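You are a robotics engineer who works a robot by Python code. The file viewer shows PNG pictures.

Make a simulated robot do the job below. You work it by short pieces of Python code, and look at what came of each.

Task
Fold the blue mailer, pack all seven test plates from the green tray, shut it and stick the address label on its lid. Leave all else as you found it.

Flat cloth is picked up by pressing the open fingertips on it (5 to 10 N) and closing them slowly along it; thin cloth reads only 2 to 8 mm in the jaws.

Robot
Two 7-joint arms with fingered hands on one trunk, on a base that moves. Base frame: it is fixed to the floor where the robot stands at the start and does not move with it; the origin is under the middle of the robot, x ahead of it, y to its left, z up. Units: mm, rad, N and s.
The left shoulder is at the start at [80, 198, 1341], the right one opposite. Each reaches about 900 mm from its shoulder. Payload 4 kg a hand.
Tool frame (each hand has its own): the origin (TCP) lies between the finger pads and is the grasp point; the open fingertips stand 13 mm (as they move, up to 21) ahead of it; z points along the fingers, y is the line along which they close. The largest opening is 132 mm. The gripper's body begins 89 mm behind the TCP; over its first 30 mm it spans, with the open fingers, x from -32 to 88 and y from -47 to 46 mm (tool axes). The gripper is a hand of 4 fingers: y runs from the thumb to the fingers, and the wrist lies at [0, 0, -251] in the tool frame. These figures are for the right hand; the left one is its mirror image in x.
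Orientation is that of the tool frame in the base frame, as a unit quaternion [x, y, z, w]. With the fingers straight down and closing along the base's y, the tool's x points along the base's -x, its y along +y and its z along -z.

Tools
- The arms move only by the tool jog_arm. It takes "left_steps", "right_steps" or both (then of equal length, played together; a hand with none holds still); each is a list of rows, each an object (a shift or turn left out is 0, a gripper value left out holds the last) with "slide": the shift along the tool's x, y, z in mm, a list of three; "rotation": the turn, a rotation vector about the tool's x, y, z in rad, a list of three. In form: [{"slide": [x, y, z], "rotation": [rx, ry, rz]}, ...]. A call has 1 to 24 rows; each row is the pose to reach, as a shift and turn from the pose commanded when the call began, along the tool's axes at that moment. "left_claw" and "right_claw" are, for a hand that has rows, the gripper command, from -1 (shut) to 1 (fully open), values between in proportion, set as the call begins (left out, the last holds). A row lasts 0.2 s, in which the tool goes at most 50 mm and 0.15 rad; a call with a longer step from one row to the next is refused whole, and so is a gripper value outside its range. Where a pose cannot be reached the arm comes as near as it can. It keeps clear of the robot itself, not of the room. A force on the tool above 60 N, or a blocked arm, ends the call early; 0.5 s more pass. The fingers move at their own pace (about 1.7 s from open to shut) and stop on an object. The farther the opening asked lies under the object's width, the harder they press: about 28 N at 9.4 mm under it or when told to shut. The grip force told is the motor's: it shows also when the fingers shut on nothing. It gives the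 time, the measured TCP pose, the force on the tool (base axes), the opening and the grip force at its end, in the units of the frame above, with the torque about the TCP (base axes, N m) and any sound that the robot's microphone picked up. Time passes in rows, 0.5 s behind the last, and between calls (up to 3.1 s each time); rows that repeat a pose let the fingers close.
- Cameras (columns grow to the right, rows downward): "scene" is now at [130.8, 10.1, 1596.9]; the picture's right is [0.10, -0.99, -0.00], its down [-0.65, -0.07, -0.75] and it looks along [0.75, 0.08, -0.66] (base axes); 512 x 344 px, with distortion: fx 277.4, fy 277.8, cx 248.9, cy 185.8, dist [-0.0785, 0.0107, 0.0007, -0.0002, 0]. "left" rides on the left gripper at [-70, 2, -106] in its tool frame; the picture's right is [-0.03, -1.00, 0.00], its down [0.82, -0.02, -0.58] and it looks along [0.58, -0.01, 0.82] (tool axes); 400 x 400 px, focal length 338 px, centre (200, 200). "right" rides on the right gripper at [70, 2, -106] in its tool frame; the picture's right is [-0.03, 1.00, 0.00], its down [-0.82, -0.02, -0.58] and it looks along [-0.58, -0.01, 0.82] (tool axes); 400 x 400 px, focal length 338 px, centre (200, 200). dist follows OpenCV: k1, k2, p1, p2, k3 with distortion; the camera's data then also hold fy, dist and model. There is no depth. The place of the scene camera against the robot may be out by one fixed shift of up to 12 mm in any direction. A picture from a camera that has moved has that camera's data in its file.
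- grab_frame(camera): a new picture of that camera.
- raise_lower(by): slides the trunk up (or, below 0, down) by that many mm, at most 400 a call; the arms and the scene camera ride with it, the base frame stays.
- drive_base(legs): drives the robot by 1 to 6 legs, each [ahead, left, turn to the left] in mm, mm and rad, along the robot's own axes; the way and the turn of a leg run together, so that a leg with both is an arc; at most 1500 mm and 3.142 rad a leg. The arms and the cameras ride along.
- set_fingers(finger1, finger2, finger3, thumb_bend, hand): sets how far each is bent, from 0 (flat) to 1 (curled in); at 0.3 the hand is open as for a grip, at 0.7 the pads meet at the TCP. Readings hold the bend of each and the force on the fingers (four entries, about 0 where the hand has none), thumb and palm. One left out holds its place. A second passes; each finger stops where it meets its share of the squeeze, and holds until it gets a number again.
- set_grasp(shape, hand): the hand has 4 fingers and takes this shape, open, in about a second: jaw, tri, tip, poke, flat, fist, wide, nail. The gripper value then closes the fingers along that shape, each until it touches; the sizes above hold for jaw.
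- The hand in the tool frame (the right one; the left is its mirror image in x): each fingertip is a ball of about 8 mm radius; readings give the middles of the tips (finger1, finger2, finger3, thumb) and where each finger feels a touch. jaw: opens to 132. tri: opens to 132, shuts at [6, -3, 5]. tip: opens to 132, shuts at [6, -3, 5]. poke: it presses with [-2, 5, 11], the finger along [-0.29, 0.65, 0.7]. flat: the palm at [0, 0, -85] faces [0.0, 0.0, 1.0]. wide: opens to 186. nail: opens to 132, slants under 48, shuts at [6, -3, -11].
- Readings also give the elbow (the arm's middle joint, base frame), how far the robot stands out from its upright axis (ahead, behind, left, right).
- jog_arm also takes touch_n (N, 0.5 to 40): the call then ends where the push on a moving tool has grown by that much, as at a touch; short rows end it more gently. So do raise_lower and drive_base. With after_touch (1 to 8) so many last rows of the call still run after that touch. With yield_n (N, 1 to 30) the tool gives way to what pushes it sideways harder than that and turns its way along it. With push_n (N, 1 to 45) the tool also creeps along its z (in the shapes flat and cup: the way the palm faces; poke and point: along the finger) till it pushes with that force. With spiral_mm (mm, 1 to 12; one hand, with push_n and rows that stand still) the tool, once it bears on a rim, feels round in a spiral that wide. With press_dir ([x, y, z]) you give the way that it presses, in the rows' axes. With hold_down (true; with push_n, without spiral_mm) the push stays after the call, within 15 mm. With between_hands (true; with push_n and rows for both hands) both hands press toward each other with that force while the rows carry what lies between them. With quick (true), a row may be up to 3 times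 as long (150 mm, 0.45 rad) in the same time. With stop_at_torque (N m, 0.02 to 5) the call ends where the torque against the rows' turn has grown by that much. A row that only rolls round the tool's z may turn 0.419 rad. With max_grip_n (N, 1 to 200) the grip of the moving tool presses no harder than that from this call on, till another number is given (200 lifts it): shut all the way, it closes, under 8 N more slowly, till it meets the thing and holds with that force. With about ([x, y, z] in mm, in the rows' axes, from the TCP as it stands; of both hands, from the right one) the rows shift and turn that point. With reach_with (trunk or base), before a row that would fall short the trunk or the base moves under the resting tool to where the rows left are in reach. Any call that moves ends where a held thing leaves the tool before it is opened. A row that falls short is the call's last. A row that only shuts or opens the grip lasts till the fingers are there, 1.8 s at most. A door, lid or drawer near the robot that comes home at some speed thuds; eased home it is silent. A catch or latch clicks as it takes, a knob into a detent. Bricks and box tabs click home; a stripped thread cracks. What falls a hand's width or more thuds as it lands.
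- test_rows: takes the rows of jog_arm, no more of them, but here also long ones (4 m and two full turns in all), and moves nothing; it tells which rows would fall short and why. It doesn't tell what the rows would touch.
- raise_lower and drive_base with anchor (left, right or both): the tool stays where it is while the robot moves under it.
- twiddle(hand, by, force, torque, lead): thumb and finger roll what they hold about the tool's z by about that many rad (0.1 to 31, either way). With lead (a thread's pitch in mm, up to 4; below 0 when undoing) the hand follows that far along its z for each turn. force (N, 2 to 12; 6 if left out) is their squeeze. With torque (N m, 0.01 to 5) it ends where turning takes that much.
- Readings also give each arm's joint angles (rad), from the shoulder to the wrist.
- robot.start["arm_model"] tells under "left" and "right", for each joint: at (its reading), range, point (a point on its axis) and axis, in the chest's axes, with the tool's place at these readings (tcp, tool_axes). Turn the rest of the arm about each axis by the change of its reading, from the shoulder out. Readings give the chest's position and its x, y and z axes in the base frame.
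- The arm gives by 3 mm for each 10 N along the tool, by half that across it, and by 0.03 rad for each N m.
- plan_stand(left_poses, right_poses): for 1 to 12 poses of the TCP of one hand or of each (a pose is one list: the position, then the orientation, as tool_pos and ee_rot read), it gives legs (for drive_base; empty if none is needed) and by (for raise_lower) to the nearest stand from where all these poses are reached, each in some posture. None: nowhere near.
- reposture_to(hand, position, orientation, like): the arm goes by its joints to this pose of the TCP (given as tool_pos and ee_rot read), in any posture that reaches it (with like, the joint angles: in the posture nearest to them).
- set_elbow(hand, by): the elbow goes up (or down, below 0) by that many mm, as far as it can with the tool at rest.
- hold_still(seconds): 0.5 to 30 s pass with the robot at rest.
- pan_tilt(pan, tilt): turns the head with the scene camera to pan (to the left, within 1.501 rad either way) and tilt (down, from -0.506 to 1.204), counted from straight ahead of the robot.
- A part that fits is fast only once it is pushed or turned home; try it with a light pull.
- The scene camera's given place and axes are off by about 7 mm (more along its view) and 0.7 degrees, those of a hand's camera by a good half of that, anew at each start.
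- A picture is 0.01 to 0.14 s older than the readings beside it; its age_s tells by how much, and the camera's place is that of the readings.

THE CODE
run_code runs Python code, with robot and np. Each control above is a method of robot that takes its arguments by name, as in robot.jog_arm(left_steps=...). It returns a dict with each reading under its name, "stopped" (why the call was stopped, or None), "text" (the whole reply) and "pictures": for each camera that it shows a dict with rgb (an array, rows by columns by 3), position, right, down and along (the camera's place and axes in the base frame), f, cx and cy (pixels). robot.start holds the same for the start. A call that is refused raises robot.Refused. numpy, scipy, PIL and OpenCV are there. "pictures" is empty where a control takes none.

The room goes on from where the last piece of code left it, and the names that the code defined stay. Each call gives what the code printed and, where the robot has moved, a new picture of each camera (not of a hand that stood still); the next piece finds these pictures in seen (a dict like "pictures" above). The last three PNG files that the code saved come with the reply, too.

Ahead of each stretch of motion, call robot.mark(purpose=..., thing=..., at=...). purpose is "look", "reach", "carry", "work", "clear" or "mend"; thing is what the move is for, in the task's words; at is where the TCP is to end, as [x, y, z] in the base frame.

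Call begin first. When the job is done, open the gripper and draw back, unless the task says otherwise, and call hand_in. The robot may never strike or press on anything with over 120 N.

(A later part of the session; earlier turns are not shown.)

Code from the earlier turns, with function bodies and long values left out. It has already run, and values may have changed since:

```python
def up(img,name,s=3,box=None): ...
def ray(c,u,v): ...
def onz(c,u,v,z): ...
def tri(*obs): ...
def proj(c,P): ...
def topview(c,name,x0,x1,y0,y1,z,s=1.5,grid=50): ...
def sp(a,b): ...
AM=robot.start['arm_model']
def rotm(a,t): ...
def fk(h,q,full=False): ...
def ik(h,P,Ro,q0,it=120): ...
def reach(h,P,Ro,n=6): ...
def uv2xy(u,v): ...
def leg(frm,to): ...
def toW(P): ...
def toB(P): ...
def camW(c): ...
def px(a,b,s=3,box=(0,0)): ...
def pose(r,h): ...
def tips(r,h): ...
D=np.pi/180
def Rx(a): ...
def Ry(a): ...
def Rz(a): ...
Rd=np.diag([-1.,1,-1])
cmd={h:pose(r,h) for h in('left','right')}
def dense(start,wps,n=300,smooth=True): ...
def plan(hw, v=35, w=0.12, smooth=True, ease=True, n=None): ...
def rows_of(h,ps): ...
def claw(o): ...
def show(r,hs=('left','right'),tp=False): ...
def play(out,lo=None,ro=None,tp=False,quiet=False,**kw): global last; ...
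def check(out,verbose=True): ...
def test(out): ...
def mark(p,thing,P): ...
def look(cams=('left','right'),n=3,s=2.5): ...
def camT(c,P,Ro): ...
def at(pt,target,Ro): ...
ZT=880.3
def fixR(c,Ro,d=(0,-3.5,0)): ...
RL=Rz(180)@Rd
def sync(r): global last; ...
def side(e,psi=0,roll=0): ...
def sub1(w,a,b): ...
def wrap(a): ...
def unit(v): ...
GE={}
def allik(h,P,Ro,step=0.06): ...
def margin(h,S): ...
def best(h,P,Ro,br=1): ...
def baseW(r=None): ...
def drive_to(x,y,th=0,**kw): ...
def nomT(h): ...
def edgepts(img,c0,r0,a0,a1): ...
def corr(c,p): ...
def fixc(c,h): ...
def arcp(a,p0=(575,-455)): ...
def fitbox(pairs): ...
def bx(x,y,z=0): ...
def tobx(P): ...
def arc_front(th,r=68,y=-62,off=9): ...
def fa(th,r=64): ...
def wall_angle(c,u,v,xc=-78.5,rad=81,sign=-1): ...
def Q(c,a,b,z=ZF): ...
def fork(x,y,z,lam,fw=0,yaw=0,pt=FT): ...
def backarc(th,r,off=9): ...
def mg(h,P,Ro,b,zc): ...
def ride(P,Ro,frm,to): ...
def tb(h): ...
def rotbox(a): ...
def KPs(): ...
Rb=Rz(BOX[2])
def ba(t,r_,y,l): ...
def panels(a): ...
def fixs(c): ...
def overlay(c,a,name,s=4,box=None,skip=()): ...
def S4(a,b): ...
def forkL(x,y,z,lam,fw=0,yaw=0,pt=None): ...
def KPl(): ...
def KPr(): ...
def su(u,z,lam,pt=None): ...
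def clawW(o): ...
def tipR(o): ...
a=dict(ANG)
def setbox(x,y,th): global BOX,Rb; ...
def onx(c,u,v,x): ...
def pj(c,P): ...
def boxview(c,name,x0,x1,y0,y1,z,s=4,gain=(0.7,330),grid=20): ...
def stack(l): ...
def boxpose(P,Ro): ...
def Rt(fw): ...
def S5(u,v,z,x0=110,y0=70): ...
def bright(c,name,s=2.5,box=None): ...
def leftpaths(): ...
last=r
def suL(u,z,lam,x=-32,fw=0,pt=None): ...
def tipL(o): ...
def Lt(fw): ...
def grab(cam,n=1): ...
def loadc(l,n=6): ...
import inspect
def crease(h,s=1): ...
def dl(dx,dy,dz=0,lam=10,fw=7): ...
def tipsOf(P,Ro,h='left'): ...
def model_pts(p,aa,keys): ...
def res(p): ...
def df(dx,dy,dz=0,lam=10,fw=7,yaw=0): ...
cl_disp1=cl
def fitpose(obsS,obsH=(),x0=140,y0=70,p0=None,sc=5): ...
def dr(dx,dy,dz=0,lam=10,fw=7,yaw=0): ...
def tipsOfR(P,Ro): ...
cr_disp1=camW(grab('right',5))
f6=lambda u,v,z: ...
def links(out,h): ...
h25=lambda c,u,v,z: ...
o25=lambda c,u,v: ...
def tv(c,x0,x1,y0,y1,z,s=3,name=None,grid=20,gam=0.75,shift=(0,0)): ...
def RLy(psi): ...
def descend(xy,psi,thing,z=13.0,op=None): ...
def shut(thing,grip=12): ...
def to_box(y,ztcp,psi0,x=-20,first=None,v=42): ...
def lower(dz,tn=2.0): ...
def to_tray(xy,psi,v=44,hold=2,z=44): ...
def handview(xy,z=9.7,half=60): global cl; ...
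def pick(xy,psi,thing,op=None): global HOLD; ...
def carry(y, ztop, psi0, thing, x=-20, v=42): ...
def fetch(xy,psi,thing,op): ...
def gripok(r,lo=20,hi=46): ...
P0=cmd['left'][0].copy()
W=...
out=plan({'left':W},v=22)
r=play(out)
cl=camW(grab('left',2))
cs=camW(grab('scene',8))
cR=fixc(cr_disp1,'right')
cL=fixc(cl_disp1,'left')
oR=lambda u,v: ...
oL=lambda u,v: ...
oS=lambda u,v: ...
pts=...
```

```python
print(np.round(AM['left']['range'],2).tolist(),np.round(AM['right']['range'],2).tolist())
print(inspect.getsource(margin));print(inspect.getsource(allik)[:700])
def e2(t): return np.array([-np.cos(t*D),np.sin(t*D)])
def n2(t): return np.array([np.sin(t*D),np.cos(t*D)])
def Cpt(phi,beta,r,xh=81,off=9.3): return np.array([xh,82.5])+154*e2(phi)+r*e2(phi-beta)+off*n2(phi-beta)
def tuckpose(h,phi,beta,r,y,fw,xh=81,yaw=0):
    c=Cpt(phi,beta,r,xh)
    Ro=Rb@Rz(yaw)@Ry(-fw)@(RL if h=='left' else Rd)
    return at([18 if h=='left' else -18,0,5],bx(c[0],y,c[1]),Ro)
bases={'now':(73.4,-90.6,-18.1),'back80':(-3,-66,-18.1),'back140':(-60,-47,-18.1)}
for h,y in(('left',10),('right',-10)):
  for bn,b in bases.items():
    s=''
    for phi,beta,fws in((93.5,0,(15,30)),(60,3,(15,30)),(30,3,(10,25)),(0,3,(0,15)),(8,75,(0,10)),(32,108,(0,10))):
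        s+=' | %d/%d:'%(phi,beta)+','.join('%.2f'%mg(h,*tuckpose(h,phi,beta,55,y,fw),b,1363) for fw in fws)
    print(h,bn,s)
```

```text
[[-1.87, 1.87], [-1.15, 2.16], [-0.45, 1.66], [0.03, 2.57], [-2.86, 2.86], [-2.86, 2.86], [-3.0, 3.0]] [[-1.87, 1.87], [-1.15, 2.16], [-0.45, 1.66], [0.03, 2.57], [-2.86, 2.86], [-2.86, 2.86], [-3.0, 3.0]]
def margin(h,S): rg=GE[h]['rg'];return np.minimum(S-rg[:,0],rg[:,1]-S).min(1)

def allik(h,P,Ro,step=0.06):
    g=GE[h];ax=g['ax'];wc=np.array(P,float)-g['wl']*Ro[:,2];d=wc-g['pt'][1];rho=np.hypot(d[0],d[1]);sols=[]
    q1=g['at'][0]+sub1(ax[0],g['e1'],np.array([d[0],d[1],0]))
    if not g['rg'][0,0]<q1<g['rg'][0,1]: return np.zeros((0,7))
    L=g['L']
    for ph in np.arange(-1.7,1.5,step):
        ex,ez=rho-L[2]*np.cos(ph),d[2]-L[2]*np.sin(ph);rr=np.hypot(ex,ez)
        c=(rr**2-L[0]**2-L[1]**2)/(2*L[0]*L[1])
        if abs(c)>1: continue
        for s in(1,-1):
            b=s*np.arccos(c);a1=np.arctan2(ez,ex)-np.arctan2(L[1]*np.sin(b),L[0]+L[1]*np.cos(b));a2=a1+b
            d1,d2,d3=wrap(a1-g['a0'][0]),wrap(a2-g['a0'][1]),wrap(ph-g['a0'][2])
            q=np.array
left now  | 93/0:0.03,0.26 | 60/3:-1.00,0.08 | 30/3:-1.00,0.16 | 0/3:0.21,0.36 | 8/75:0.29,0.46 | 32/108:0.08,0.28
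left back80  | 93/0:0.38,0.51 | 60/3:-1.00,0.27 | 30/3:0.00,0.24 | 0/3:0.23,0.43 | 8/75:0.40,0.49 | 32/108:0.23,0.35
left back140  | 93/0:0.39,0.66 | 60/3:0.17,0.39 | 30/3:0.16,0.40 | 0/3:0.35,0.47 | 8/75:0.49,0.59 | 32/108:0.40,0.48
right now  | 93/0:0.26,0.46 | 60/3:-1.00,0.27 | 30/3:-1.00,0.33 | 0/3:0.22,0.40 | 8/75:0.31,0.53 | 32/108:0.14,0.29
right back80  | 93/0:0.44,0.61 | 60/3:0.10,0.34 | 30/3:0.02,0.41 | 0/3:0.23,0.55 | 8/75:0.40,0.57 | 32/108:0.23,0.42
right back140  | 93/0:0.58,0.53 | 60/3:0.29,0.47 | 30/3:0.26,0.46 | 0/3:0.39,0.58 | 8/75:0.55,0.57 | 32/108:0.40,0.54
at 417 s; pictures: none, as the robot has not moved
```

```python
def Rlab(p,yaw,opt=1):
    z=np.array([np.cos(p*D),0,-np.sin(p*D)]);y=opt*np.array([np.sin(p*D),0,np.cos(p*D)]);return Rz(yaw)@np.array([np.cross(y,z),y,z]).T
Ppick=np.array([789,-269,ZT+76]);Pplace=bx(-50,0,120)
for bn,b in {'now':(73.4,-90.6,-18.1),'b100':(-22,-60,-18.1),'b100s':(-27,-90,-18.1),'b140':(-60,-47,-18.1),'b120,-8':(-45,-80,-8)}.items():
    for zc in (1363,1270):
        s=''
        for opt in(1,-1):
            s+=' | opt%d pick '%opt+','.join('%.2f'%mg('right',Ppick,Rlab(p,3,opt),b,zc) for p in(20,30))+' place '+','.join('%.2f'%mg('right',Pplace,Rlab(p,-3.6,opt),b,zc) for p in(20,40))
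        P,Ro=forkL(97,88,45,2,6)
        print(bn,zc,s,' stop %.2f'%mg('left',P,Ro,b,zc))
def emu(h,poses,b,zc=None):
    # poses as they would stand to the robot from base b, mapped to the present base
    b0=baseW();Rm=Rz(b0[2]/D-b[2]);dz=0 if zc is None else toW(last['chest position'])[2]-zc
    return [(np.array([b0[0],b0[1],dz])+Rm@(P-[b[0],b[1],0]),Rm@Ro) for P,Ro in poses]
print(baseW())
seq=[(93.5,0,30),(75,3,30),(60,3,30),(45,3,28),(30,3,25),(15,3,18),(0,3,10),(3,40,6),(8,75,5),(20,92,6),(32,100,8),(32,108,8)]
ps=[tuckpose('right',p,b_,55,5,fw) for p,b_,fw in seq]
for bn,b in {'now':(73.4,-90.6,-18.1),'b100':(-22,-60,-18.1),'b140':(-60,-47,-18.1)}.items():
    t=robot.test_rows(right_steps=rows_of('right',emu('right',ps,b)));print(bn,t['text'].split('\n')[0])
```

```text
now 1363  | opt1 pick -1.00,-1.00 place 0.41,0.13 | opt-1 pick -1.00,-1.00 place 0.41,0.50  stop 0.51
now 1270  | opt1 pick -1.00,0.01 place 0.28,0.21 | opt-1 pick -1.00,0.01 place 0.45,0.55  stop 0.36
b100 1363  | opt1 pick -1.00,0.07 place 0.40,-1.00 | opt-1 pick -1.00,0.07 place 0.54,0.42  stop 0.37
b100 1270  | opt1 pick -1.00,-1.00 place 0.19,0.23 | opt-1 pick -1.00,-1.00 place 0.48,0.58  stop 0.52
b100s 1363  | opt1 pick -1.00,-1.00 place 0.45,0.07 | opt-1 pick -1.00,-1.00 place 0.63,0.49  stop 0.36
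b100s 1270  | opt1 pick -1.00,-1.00 place 0.24,0.19 | opt-1 pick -1.00,-1.00 place 0.59,0.60  stop 0.51
b140 1363  | opt1 pick -1.00,-1.00 place 0.35,0.02 | opt-1 pick -1.00,-1.00 place 0.48,0.36  stop 0.31
b140 1270  | opt1 pick 0.18,-1.00 place 0.15,0.26 | opt-1 pick 0.18,-1.00 place 0.39,0.52  stop 0.52
b120,-8 1363  | opt1 pick 0.29,-1.00 place 0.40,0.05 | opt-1 pick 0.29,-1.00 place 0.60,0.47  stop 0.26
b120,-8 1270  | opt1 pick -1.00,-1.00 place 0.21,0.28 | opt-1 pick -1.00,-1.00 place 0.56,0.58  stop 0.43
[ 73.3 -90.6  -0.3]
now every row is in reach
b100 every row is in reach
b140 every row is in reach
at 417 s; pictures: scene
```

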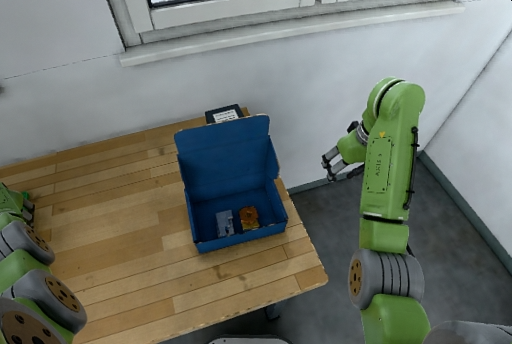

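```python
print(np.round(AM['right']['axis'],2).tolist(),np.round(AM['right']['at'],2).tolist(),GE['right']['L'],GE['right']['wl'])
def sols(h,P,Ro,b,zc,step=0.05):
    Rc=Rz(b[2]);return allik(h,Rc.T@(P-[b[0],b[1],zc]),Rc.T@Ro,step)
b=(73.4,-90.6,-18.1)
for zc in (1363,1270,1170):
  for p in (15,25,35,45):
    S=sols('right',Ppick,Rlab(p,3,-1),b,zc);s=''
    for sg in(1,-1):
        T=S[S[:,5]*sg>0] if len(S) else S
        if len(T): m=margin('right',T);s+=' %.2f %s'%(m.max(),np.round(T[m.argmax()],2).tolist())
        else: s+=' none'
    print(zc,p,s)
```

```text
[[0.0, 0.0, -1.0], [0.09, -1.0, 0.0], [0.09, -1.0, 0.0], [0.09, -1.0, 0.0], [0.88, 0.08, 0.47], [0.81, 0.31, -0.5], [0.0, 0.0, -1.0]] [-0.09, -0.59, 1.5, 1.15, 1.85, 2.86, 0.37] [np.float64(167.90336124746506), np.float64(171.68864220734733), np.float64(307.2883137105887)] 251.40031821777796
1363 15  0.16 [-0.36, 0.09, 0.95, 0.25, -0.32, 0.03, -2.84] 0.08 [-0.36, 0.09, 0.86, 0.39, 0.23, -0.03, 2.93]
1363 25  none none
1363 35  none 0.09 [-0.36, 0.47, 0.04, 1.23, 0.25, -0.91, -2.91]
1363 45  0.02 [-0.36, 0.46, 0.31, 0.96, 2.84, 1.12, -0.31] 0.16 [-0.36, 0.46, 0.31, 0.96, 0.31, -1.12, -2.85]
1270 15  none 0.00 [-0.36, 0.3, 0.16, 1.38, 0.17, -0.61, -3.0]
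1270 25  none 0.10 [-0.36, 0.39, 0.13, 1.42, 0.26, -0.94, -2.9]
1270 35  0.05 [-0.36, 0.43, 0.25, 1.31, 2.82, 1.21, -0.34] 0.19 [-0.36, 0.43, 0.25, 1.31, 0.34, -1.21, -2.82]
1270 45  0.15 [-0.36, 0.68, -0.03, 1.39, 2.72, 1.49, -0.44] 0.29 [-0.36, 0.68, -0.03, 1.39, 0.44, -1.49, -2.72]
1170 15  none 0.11 [-0.36, 0.45, 0.04, 1.65, 0.27, -0.97, -2.89]
1170 25  0.06 [-0.36, 0.41, 0.32, 1.46, 2.81, 1.24, -0.35] 0.20 [-0.36, 0.41, 0.32, 1.46, 0.35, -1.24, -2.8]
1170 35  0.16 [-0.36, 0.54, 0.28, 1.41, 2.7, 1.52, -0.45] 0.30 [-0.36, 0.54, 0.28, 1.41, 0.45, -1.52, -2.7]
1170 45  0.26 [-0.36, 0.67, 0.29, 1.27, 2.61, 1.75, -0.54] 0.39 [-0.36, 0.67, 0.29, 1.27, 0.54, -1.75, -2.61]
at 417 s; pictures: none, as the robot has not moved
```

```python
def rp(x,z,fw,y=5,near=True,yaw=0): return at([18 if near else -18,0,5],bx(x,y,z),Rb@Rz(yaw)@Ry(-fw)@Rd)
WR=[rp(5,185,14,-272),rp(60,290,24,-235),rp(102,318,30,-140),rp(102,314,30,-30),rp(97,294,30,5)]
cm=cmd['left']
WL=[(cm[0]+[0,-4,40],Rz(2)@Rx(8)@RL),(np.array([698,310,962.]),Rz(1)@Ry(-3)@Rx(5)@RL),(np.array([682,150,950.]),Rb@Ry(-5)@RL),forkL(104,150,50,2,6),forkL(100,100,46,2,6)]
out=plan({'left':WL,'right':WR},v=36)
out['left']=[(cm[0]+[0,0,4],cm[1])]*2+out['left'];out['right']=[cmd['right']]*2+out['right']
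res_=check(out);t=test(out)
for (P,_),(P2,_) in zip(out['left'],out['right']): print(tobx(P).round(0),tobx(P2).round(0))
print(tipsOf(*WL[-1]));print(links(out,'right')[-1].round(0))
```

```text
left 18 rows, worst ik 0.2 q end [0.16, 0.05, 0.66, 1.23, 2.33, 2.3, 0.83]
right 18 rows, worst ik 0.1 q end [-0.56, 0.38, 0.88, 1.21, 1.94, 2.57, 0.74]
every row is in reach
left fingertips at the last pose, as now bent (base frame): [[831.0, 38.0, 906.0], [838.0, 3.0, 910.0], [851.0, 5.0, 910.0], [844.0, 40.0, 906.0]]
right fingertips at the last pose, as now bent (base frame): [[666.0, 12.0, 1174.0], [671.0, -19.0, 1192.0], [626.0, -26.0, 1192.0], [621.0, 4.0, 1174.0]]
[117. 608.  18.] [ -12. -275.  150.]
[117. 608.  18.] [ -12. -275.  150.]
[117. 608.  28.] [  -1. -274.  163.]
[117. 605.  52.] [  19. -272.  190.]
[118. 595.  64.] [  36. -268.  221.]
[121. 573.  73.] [  51. -259.  256.]
[123. 544.  80.] [  64. -246.  286.]
[125. 515.  82.] [  76. -233.  303.]
[125. 485.  81.] [  87. -218.  313.]
[123. 451.  79.] [  98. -200.  321.]
[121. 416.  76.] [ 107. -179.  327.]
[119. 380.  72.] [ 113. -156.  331.]
[120. 347.  68.] [ 116. -131.  331.]
[121. 315.  57.] [116. -98. 331.]
[123. 283.  45.] [116. -62. 329.]
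[124. 250.  37.] [115. -30. 327.]
[122. 217.  34.] [112.  -6. 316.]
[120. 200.  33.] [110.   5. 307.]
[[100.0, 100.0, 46.0], [136.0, 100.0, 50.0], [101.0, 301.0, 39.0], [137.0, 301.0, 43.0], [23.0, 156.0, 114.0], [23.0, 250.0, 111.0], [93.0, 209.0, 282.0]]
[[  87. -303. 1363.]
 [ 313. -247. 1189.]
 [ 525. -194. 1405.]]
at 417 s; pictures: scene
```

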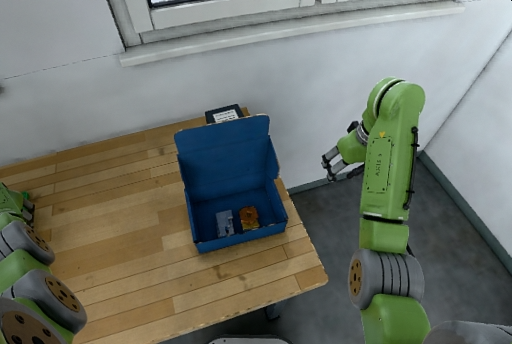

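```python
WL[-1]=forkL(97,96,46,2,6)
out=plan({'left':WL,'right':WR},v=36)
out['left']=[(cm[0]+[0,0,4],cm[1])]*2+out['left'];out['right']=[cmd['right']]*2+out['right']
mark('reach','lid of the blue mailer',WR[-1][0])
r=play(out,lo=clawW(186),ro=clawW(60))
print(tb('left'),tb('right'))
cs=camW(grab('scene',4));overlay(cs,a,'ov.png',5,(130,70,330,270))
cr=camW(grab('right',2)); overlay(fixc(cr,'right'),a,'right_.png',2.5)
cl=camW(grab('left',2)); overlay(fixc(cl,'left'),a,'left_.png',2.5)
```

```text
left P [669.5 -11.2 912.5] dP [ 0.2  0.2 -0.8] dR0.009 F [ 1.   0.1 -0.3] open 185.5 grip 0.1 ff [0.0, 0.0, 0.0, 0.1, 0.0, 0.0] q [0.14, 0.04, 0.64, 1.26, 2.3, 2.32, 0.83]
right P [ 654.  -203.6 1186.6] dP [ 3.3 -1.6 -1. ] dR0.014 F [-0.5  0.1  0.3] open 59.2 grip 0.1 ff [0.0, 0.0, 0.1, 0.1, 0.1, 0.0] q [-0.55, 0.4, 0.86, 1.22, 1.93, 2.6, 0.7]
  > left joints allow a turn about the tool's z of: [4.014, -2.269]
  > right joints allow a turn about the tool's z of: [2.443, -4.014]
  > stops so far: 3, the hardest at 63 N
[[96.5, 94.0, 46.0], [132.5, 94.1, 50.0], [134.2, 298.6, 43.6], [98.0, 298.3, 42.1]] [[100.0, 41.3, 293.4], [132.0, 42.0, 310.0], [131.7, -33.9, 310.5], [101.0, -33.4, 293.3]]
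at 422 s; pictures: scene, right, left, ov.png, right_.png, left_.png
```

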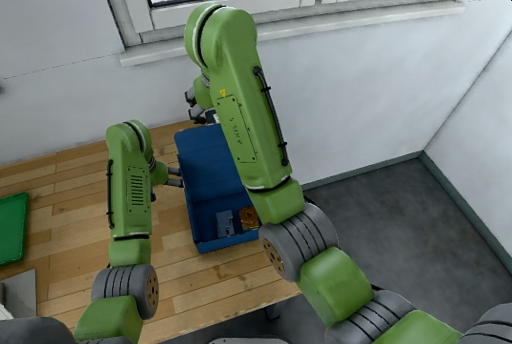

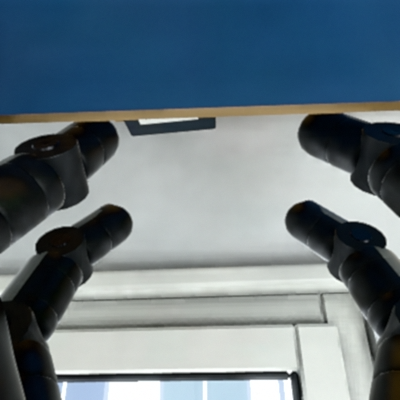

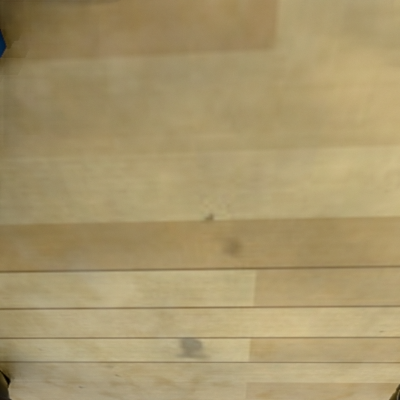

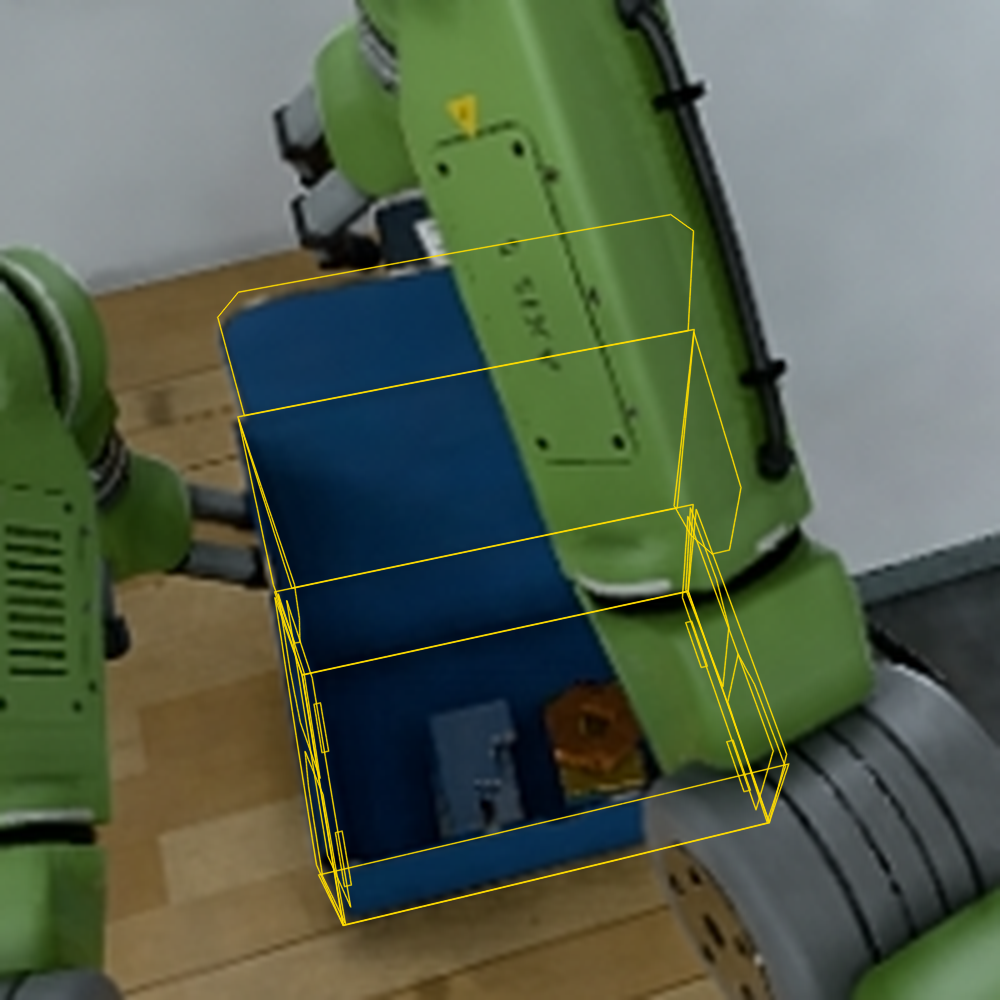

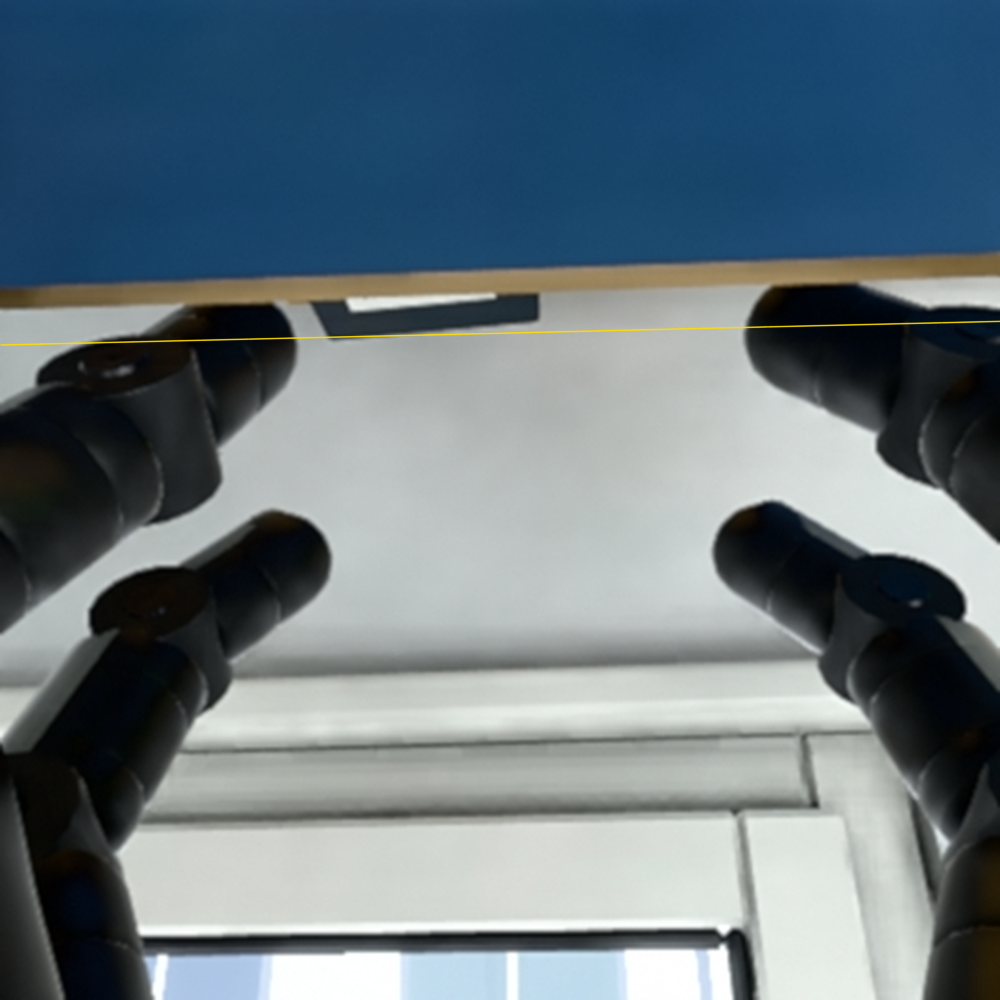

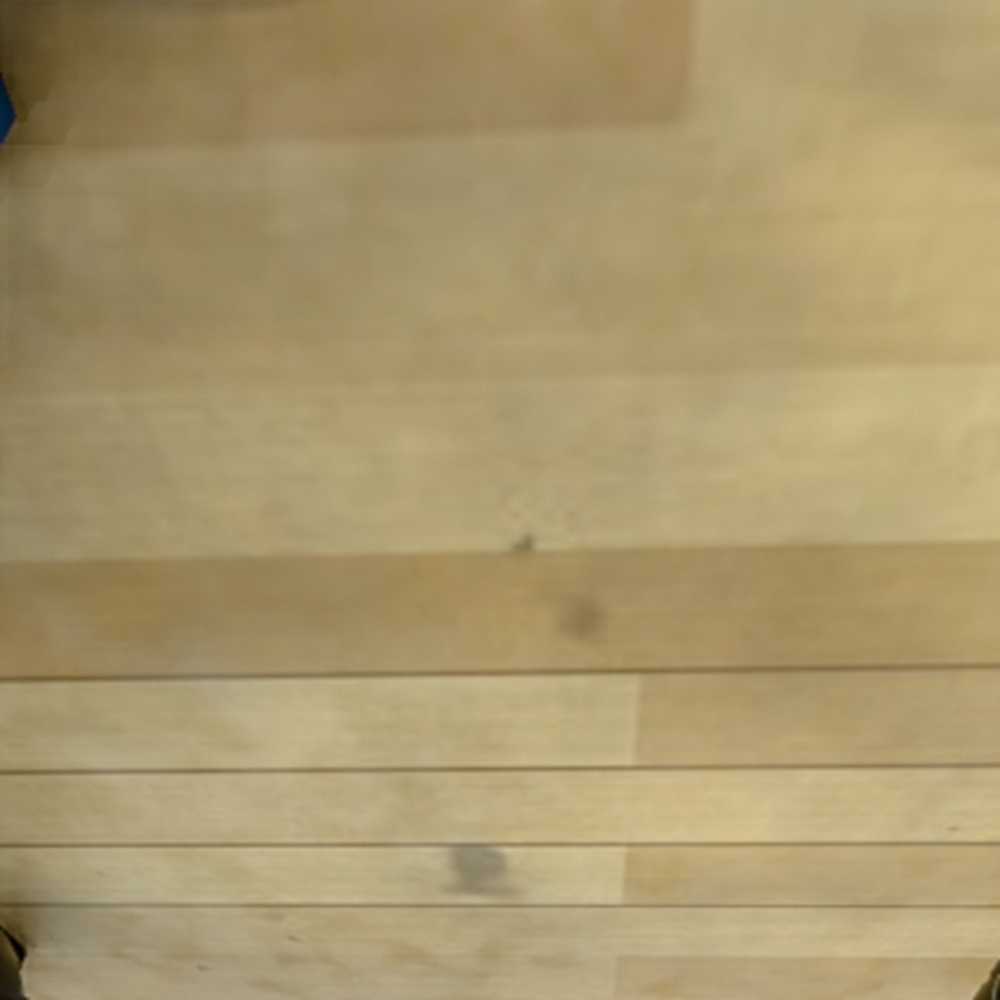

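```python
crf=fixc(cr,'right');clf=fixc(cl,'left')
def on_bx(c,u,v,axis,val):
    o,d=ray(c,u,v);ob=tobx(o);db=Rb.T@d;t=(val-ob[axis])/db[axis];return ob+t*db
for xx in (62,66,70,74): print(xx,on_bx(crf,500/2.5-.5,281/2.5-.5,0,xx).round(1),'scene',on_bx(cs,130+350/5-.5,70+283/5-.5,0,xx).round(1))
print('back-left bottom corner',on_bx(clf,16/2.5-.5,118/2.5-.5,2,1).round(1))
print('tray',onz(cs,0+180/6-.5,150+262/6-.5,ZT+12).round(0))
bright(cs,'scene_.png',6,(0,150,130,320))
```

```text
62 [ 62.   -0.6 315.7] scene [ 62.   46.7 316.3]
66 [ 66.   -0.6 312.2] scene [ 66.   46.6 312.5]
70 [ 70.   -0.6 308.7] scene [ 70.   46.5 308.8]
74 [ 74.   -0.6 305.3] scene [ 74.   46.5 305. ]
back-left bottom corner [ 76.5 124.3   1. ]
tray [816. 393. 892.]
at 422 s; pictures: scene_.png
```

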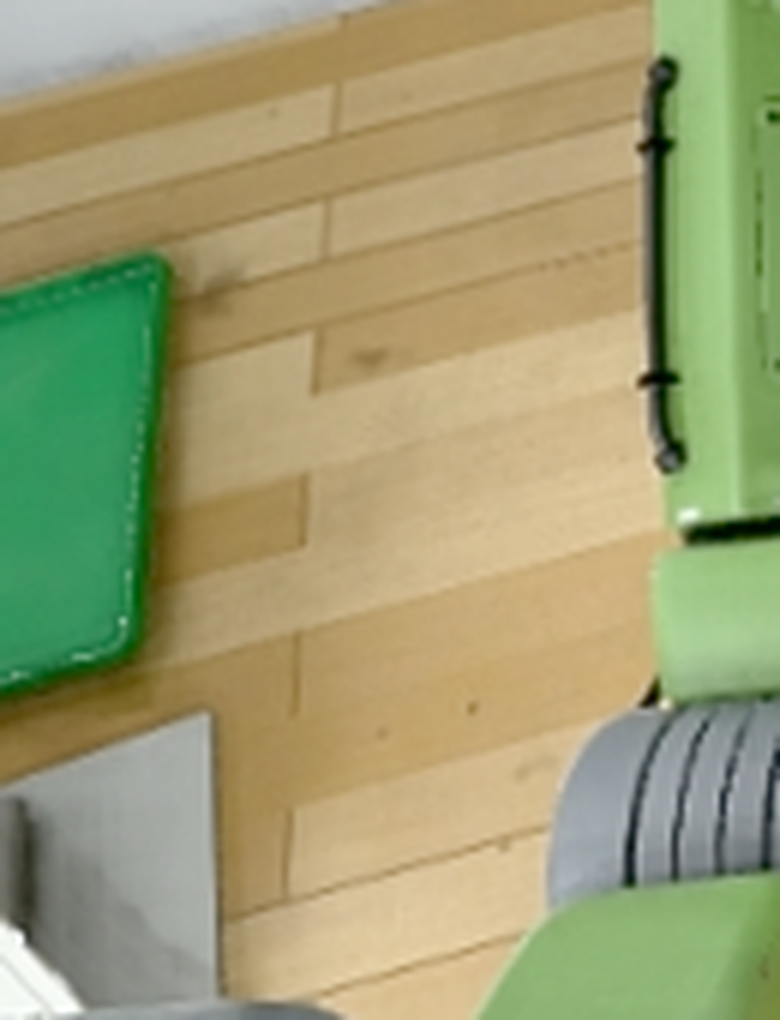

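```python
def rn(phi,beta,r,fw,near=True,xh=82,y=5):
    c=Cpt(phi,beta,r,xh);return rp(c[0],c[1],fw,y,near)
W=[rn(88,0,57,30),rn(77,0,57,30),rn(66,0,57,30),rn(55,0,57,29)]
print([tobx(w_[0]).round(0).tolist() for w_ in W])
out=plan({'right':W},v=18);res_=check(out);t=test(out)
mark('work','lid of the blue mailer',W[-1][0])
r=play(out)
print(tb('left'),tb('right'),r['left_finger forces'])
a['back']=88;a['lid']=180-55-88;a['tuck']=2
cs=camW(grab('scene',4));overlay(cs,a,'ov.png',5,(130,70,330,270))
cr=camW(grab('right',2)); overlay(fixc(cr,'right'),a,'right_.png',2.5)
```

```text
[[97.0, 5.0, 307.0], [57.0, 5.0, 304.0], [18.0, 5.0, 292.0], [-18.0, 5.0, 274.0]]
right 9 rows, worst ik 0.1 q end [-0.67, -0.21, 1.25, 1.49, 1.66, 2.82, 0.58]
every row is in reach
right fingertips at the last pose, as now bent (base frame): [[659.0, 142.0, 1143.0], [664.0, 110.0, 1159.0], [589.0, 98.0, 1160.0], [585.0, 129.0, 1143.0]]
right P [ 525.7 -198.2 1156.5] dP [ 2.9 -4.3  2.4] dR0.016 F [0.5 0.2 0.6] open 58.8 grip 0.1 ff [0.1, 0.0, 0.0, 0.0, 0.9, 0.0] q [-0.65, -0.2, 1.28, 1.45, 1.66, 2.84, 0.55]
  > right_touch: [-, -, -, [26.3, -37.9, 7.6]]
  > right joints allow a turn about the tool's z of: [2.443, -3.84]
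  > stops so far: 3, the hardest at 63 N
[[96.5, 93.7, 46.0], [132.5, 93.7, 50.0], [134.1, 298.2, 43.6], [97.9, 297.9, 42.1]] [[-28.7, 38.5, 263.5], [3.7, 39.3, 279.5], [3.4, -36.6, 280.1], [-28.4, -37.4, 261.4]] [0.0, 0.0, 0.1, 0.1, 0.1, 0.0]
at 424 s; pictures: scene, right, ov.png, right_.png
```

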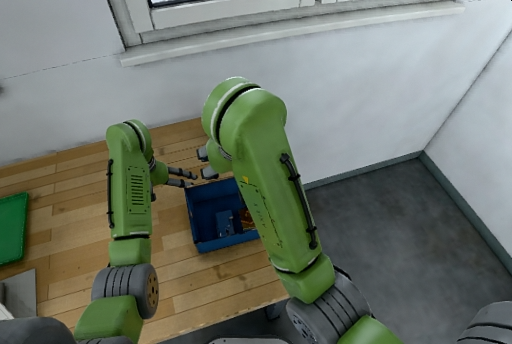

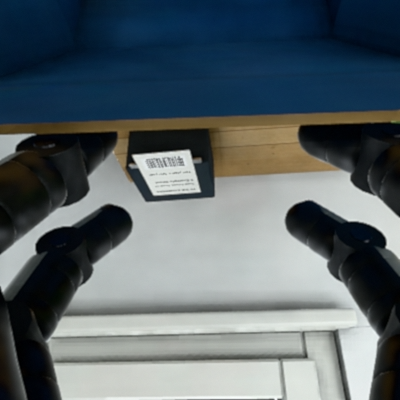

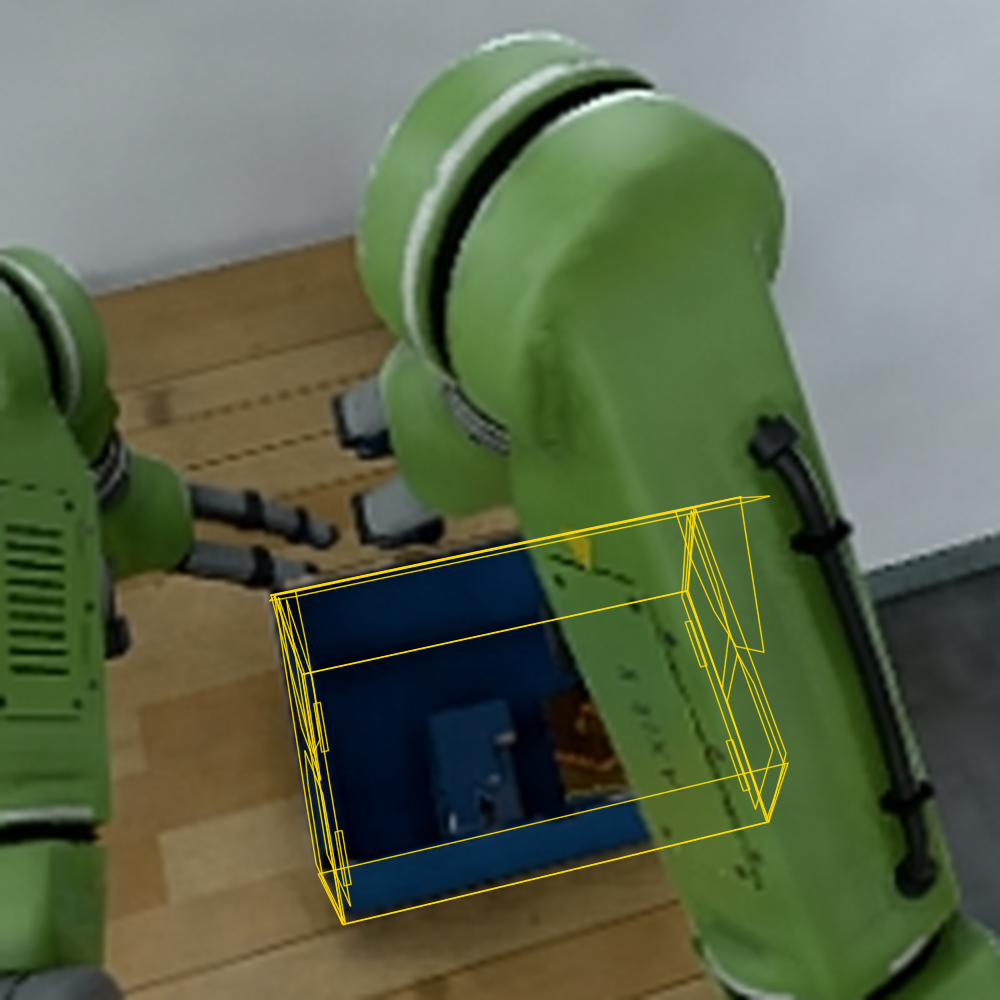

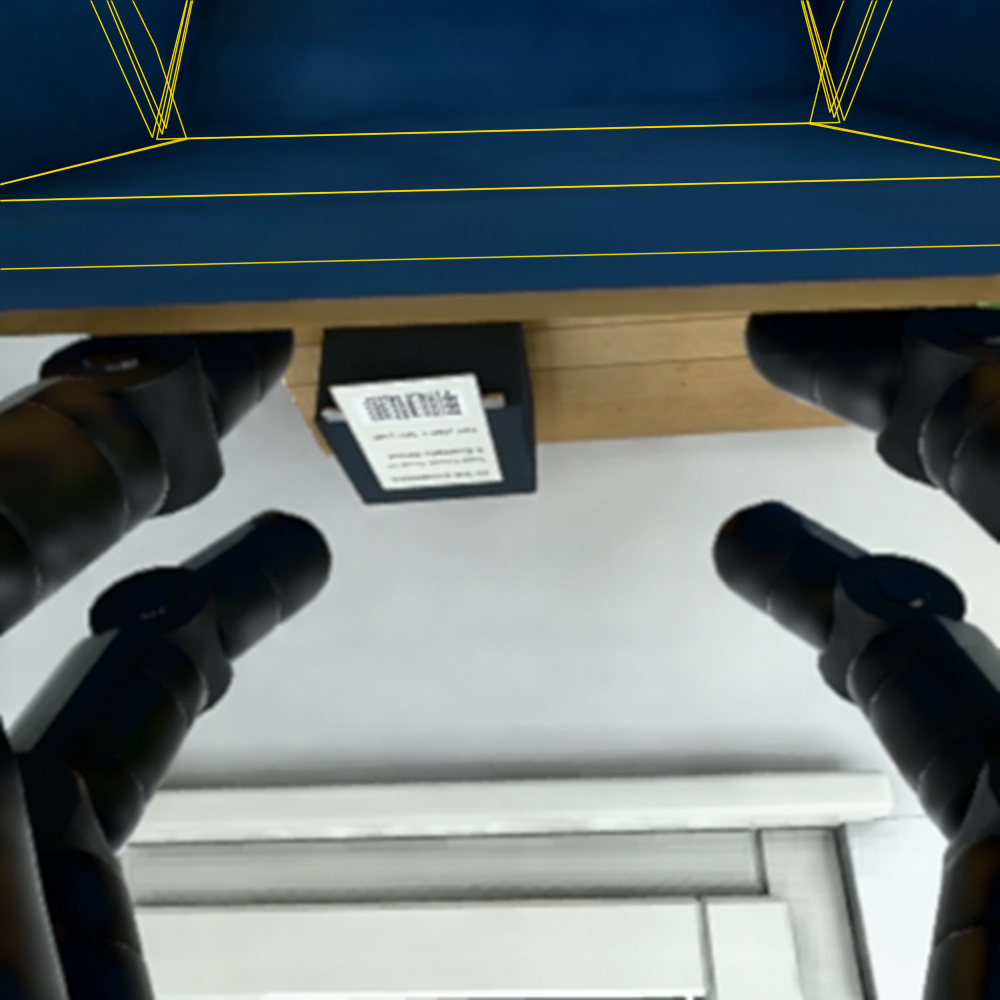

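```python
def rn(phi,beta,r,fw,near=True,xh=80,y=6,off=10.5):
    c=Cpt(phi,beta,r,xh,off);return rp(c[0],c[1],fw,y,near)
W=[rn(40,1,58,28),rn(26,1,66,25),rn(12,2,44,21,False),rn(2,6,54,16,False),rn(3,30,55,12,False),rn(6,58,55,10,False)]
print([tobx(w_[0]).round(0).tolist() for w_ in W])
out=plan({'right':W},v=18)
N=len(out['right']);PL,RLc=cmd['left']
out['left']=[(PL+Rb@np.array([-5*min(1,(i+1)/(N-3)),0,0]),RLc) for i in range(N)]
res_=check(out);t=test(out)
print(links(out,'right')[-1].round(0))
```

```text
[[-63.0, 6.0, 239.0], [-100.0, 6.0, 200.0], [-131.0, 6.0, 131.0], [-147.0, 6.0, 94.0], [-146.0, 6.0, 76.0], [-134.0, 6.0, 64.0]]
right 16 rows, worst ik 0.0 q end [-0.72, -0.33, 0.61, 1.87, 1.94, 2.66, 0.89]
left 16 rows, worst ik 0.0 q end [0.15, 0.03, 0.64, 1.27, 2.31, 2.32, 0.83]
every row is in reach
left fingertips at the last pose, as now bent (base frame): [[732.0, 32.0, 927.0], [738.0, -4.0, 931.0], [940.0, 29.0, 924.0], [933.0, 65.0, 921.0]]
right fingertips at the last pose, as now bent (base frame): [[640.0, 263.0, 939.0], [646.0, 227.0, 944.0], [571.0, 214.0, 945.0], [565.0, 250.0, 938.0]]
[[  86. -302. 1364.]
 [ 111. -291. 1054.]
 [ 364. -183. 1191.]]
at 424 s; pictures: scene
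```

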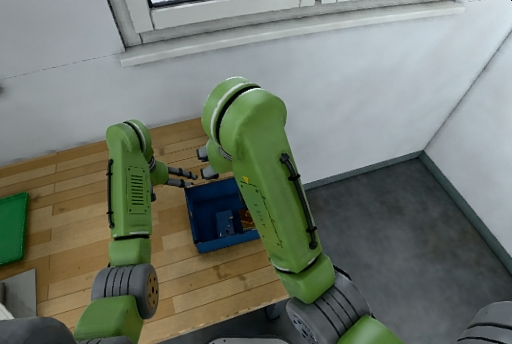

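```python
mark('work','tuck flap of the blue mailer',W[-1][0])
r=play(out)
print(tb('left'),tb('right'),r['left_finger forces'])
a['back']=89;a['lid']=180-6-89;a['tuck']=58;a['dustL']=90;a['dustR']=90
cs=camW(grab('scene',4));overlay(cs,a,'ov.png',7,(160,150,310,280),skip=('slot','inner','floor','dust','backear','frontear'))
cr=camW(grab('right',2)); overlay(fixc(cr,'right'),a,'right_.png',2.5,skip=('slot','inner','floor','dust','backear','frontear'))
```

```text
right P [ 404.5 -188.6  950.1] dP [-2.8 -3.   6.3] dR0.019 F [-2.5 -1.4  7.5] open 60.2 grip 0.0 ff [0.1, 5.0, 1.6, 0.0, 0.0, 0.1] q [-0.7, -0.34, 0.64, 1.88, 1.91, 2.72, 0.82]
left P [664.4 -13.3 913.7] dP [ 0.2 -2.2  0.4] dR0.009 F [-0.  -0.6 -1.7] open 185.5 grip 0.0 ff [0.1, 0.0, 0.1, 0.0, 0.0, 0.1] q [0.14, 0.03, 0.64, 1.26, 2.3, 2.33, 0.83]
  > right_touch: [-, [-23.3, 37.9, 13.3], [-23.1, -39.3, 13.7], -]
  > left joints allow a turn about the tool's z of: [4.014, -2.269]
  > right joints allow a turn about the tool's z of: [2.269, -4.189]
  > stops so far: 3, the hardest at 63 N
[[92.9, 92.3, 47.8], [127.6, 91.7, 51.2], [129.3, 296.2, 44.8], [93.1, 295.9, 43.3]] [[-153.6, 40.6, 62.6], [-117.5, 40.8, 69.0], [-117.8, -34.5, 67.2], [-153.1, -34.4, 62.3]] [0.1, 0.0, 0.1, 0.0, 0.0, 0.1]
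at 429 s; pictures: scene, right, left, ov.png, right_.png
```

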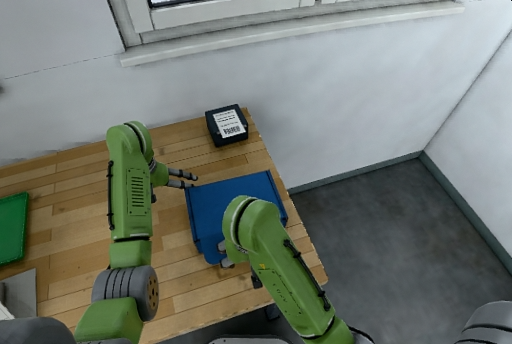

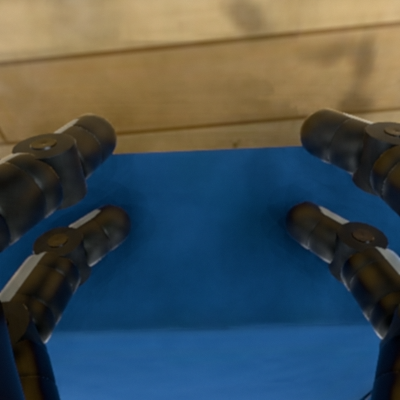

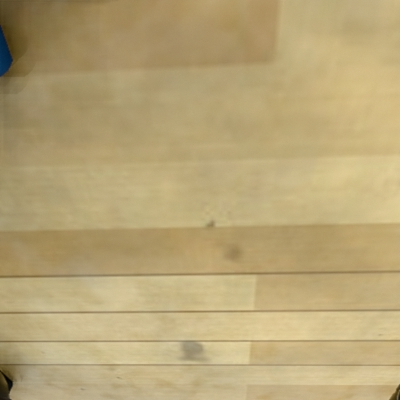

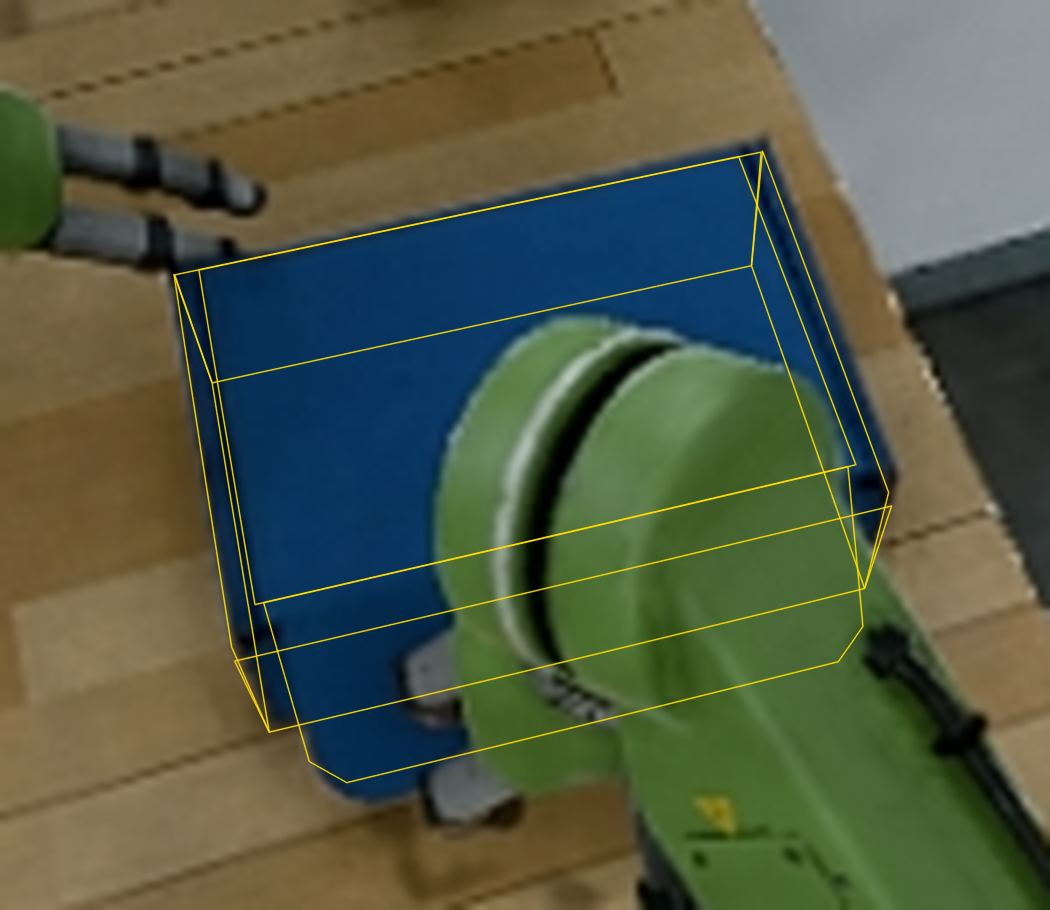

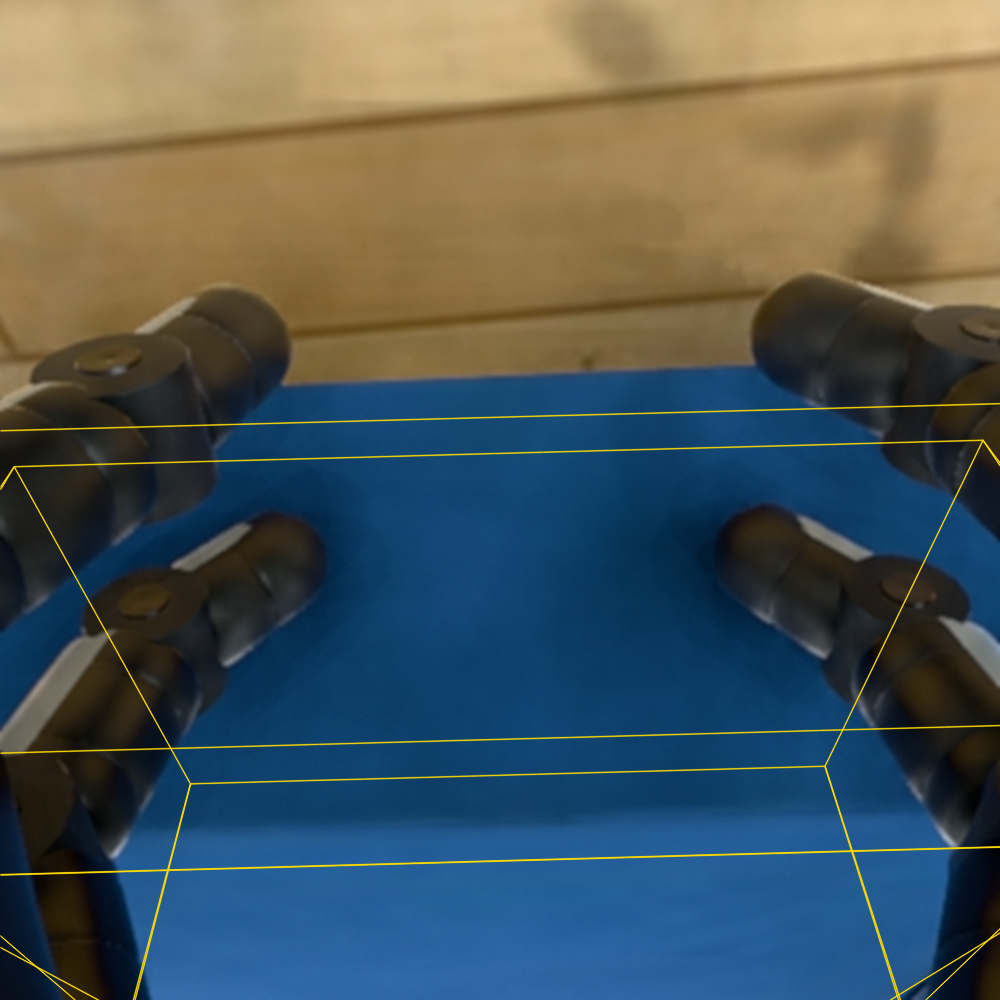

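```python
from scipy.optimize import brentq
def ray2(c,u,v,s=2.5):
    o,d=ray(c,u/s-.5,v/s-.5);ob=tobx(o);db=Rb.T@d;return ob[[0,2]],db[[0,2]]/np.linalg.norm(db[[0,2]])
def isect(o,d,p,e):
    t=np.linalg.solve(np.array([d,-e]).T,p-o);return o+t[0]*d
def tuckfit(c,vt,vc,pc,u=500):
    o,dt=ray2(c,u,vt);o,dc=ray2(c,u,vc)
    for ang in (35,40,45,50,55,60,65,70,75,80,85):
        e=e2(-ang);T=isect(o,dt,pc,e);C=isect(o,dc,pc,e)
        print(ang,'tip',T.round(1),'crease',C.round(1),'len %.1f'%np.linalg.norm(T-C),'r %.1f'%np.linalg.norm(pc-C))
crf=fixc(cr,'right');P,Ro=pose(last,'right')
pc=tobx(P+Ro@[-23,0,13.5])[[0,2]];print(pc)
tuckfit(crf,375,820,pc)
print('corner',on_bx(fixc(camW(grab('left',2)),'left'),13.5,62,2,1).round(1))
```

```text
[-111.5   60.3]
35 tip [-133.7   44.8] crease [-69.1  90. ] len 78.8 r 51.8
40 tip [-132.3   42.8] crease [-73.6  92.1] len 76.7 r 49.6
45 tip [-130.9   40.9] crease [-77.7  94.1] len 75.3 r 47.9
50 tip [-129.5   38.9] crease [-81.6  96. ] len 74.6 r 46.6
55 tip [-128.    36.8] crease [-85.3  97.8] len 74.5 r 45.8
60 tip [-126.4   34.5] crease [-88.9  99.5] len 75.0 r 45.3
65 tip [-124.7   32.1] crease [-92.5 101.2] len 76.3 r 45.2
70 tip [-122.8   29.4] crease [-96.  102.9] len 78.2 r 45.4
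75 tip [-120.6   26.3] crease [-99.6 104.7] len 81.1 r 46.0
80 tip [-118.1   22.8] crease [-103.4  106.5] len 84.9 r 46.9
85 tip [-115.2   18.6] crease [-107.3  108.3] len 90.0 r 48.3
corner [ 77.1 125.2   1. ]
at 429 s; pictures: none, as the robot has not moved
```

```python
def nailpose(phi,beta,r=50,fw=10,xh=81.3,y=5):
    c=Cpt(phi,beta,r,xh,1.4);return at([-23,0,13.5],bx(c[0],y,c[1]),Rt(fw))
def tipxz(phi,beta,xh=81.3,L=76.5): return (np.array([xh,82.5])+154*e2(phi)+L*e2(phi-beta)).round(1)
seq=[(5,57),(8.5,70),(15,81),(23,90),(31,98)]
W=[nailpose(p,b_) for p,b_ in seq]
print(tobx(cmd['right'][0]).round(1),[tobx(w_[0]).round(1).tolist() for w_ in W],[tipxz(*q).tolist() for q in seq])
out=plan({'right':W},v=8);res_=check(out);t=test(out)
mark('work','tuck flap of the blue mailer',W[-1][0])
r=play(out)
print(tb('left'),tb('right'),r['left_finger forces'])
a['lid']=180-31-89;a['tuck']=97
sk=('slot','inner','floor','dust','backear','frontear')
cs=camW(grab('scene',4));overlay(cs,a,'ov.png',7,(160,150,310,280),skip=sk)
cr=camW(grab('right',3)); bright(cr,'right_.png',2.5)
```

```text
[-133.9    6.    63.5] [[-129.0, 5.0, 66.7], [-121.1, 5.0, 71.3], [-114.1, 5.0, 86.6], [-106.3, 5.0, 106.5], [-96.5, 5.0, 125.6]] [[-119.2, 35.6], [-107.5, 38.0], [-98.6, 52.5], [-90.3, 72.3], [-80.6, 91.4]]
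right 11 rows, worst ik 0.3 q end [-0.67, -0.39, 1.06, 1.54, 1.78, 2.84, 0.67]
every row is in reach
right fingertips at the last pose, as now bent (base frame): [[645.0, 225.0, 1001.0], [651.0, 190.0, 1007.0], [576.0, 177.0, 1006.0], [570.0, 212.0, 1001.0]]
right P [ 444.4 -191.  1007.5] dP [-0.1 -2.   1.6] dR0.018 F [-0.  -0.1  0.5] open 60.5 grip 0.0 ff [0.0, 0.5, 0.3, 0.1, 0.1, 0.1] q [-0.65, -0.4, 1.09, 1.53, 1.76, 2.88, 0.62]
  > left_touch: [[-26.1, 75.9, -47.8], -, -, -]
  > right_touch: [-, [-23.1, 39.1, 14.7], [-23.0, -38.3, 14.0], -]
  > right joints allow a turn about the tool's z of: [2.269, -4.014]
  > stops so far: 3, the hardest at 63 N
[[91.9, 95.9, 45.4], [127.6, 93.8, 50.1], [128.7, 298.3, 43.0], [92.5, 298.0, 41.4]] [[-113.7, 40.6, 119.8], [-77.6, 41.0, 126.0], [-78.0, -35.9, 124.5], [-113.0, -34.4, 120.0]] [2.6, 0.0, 0.0, 0.0, 0.0, 0.0]
at 432 s; pictures: scene, right, ov.png, right_.png
```

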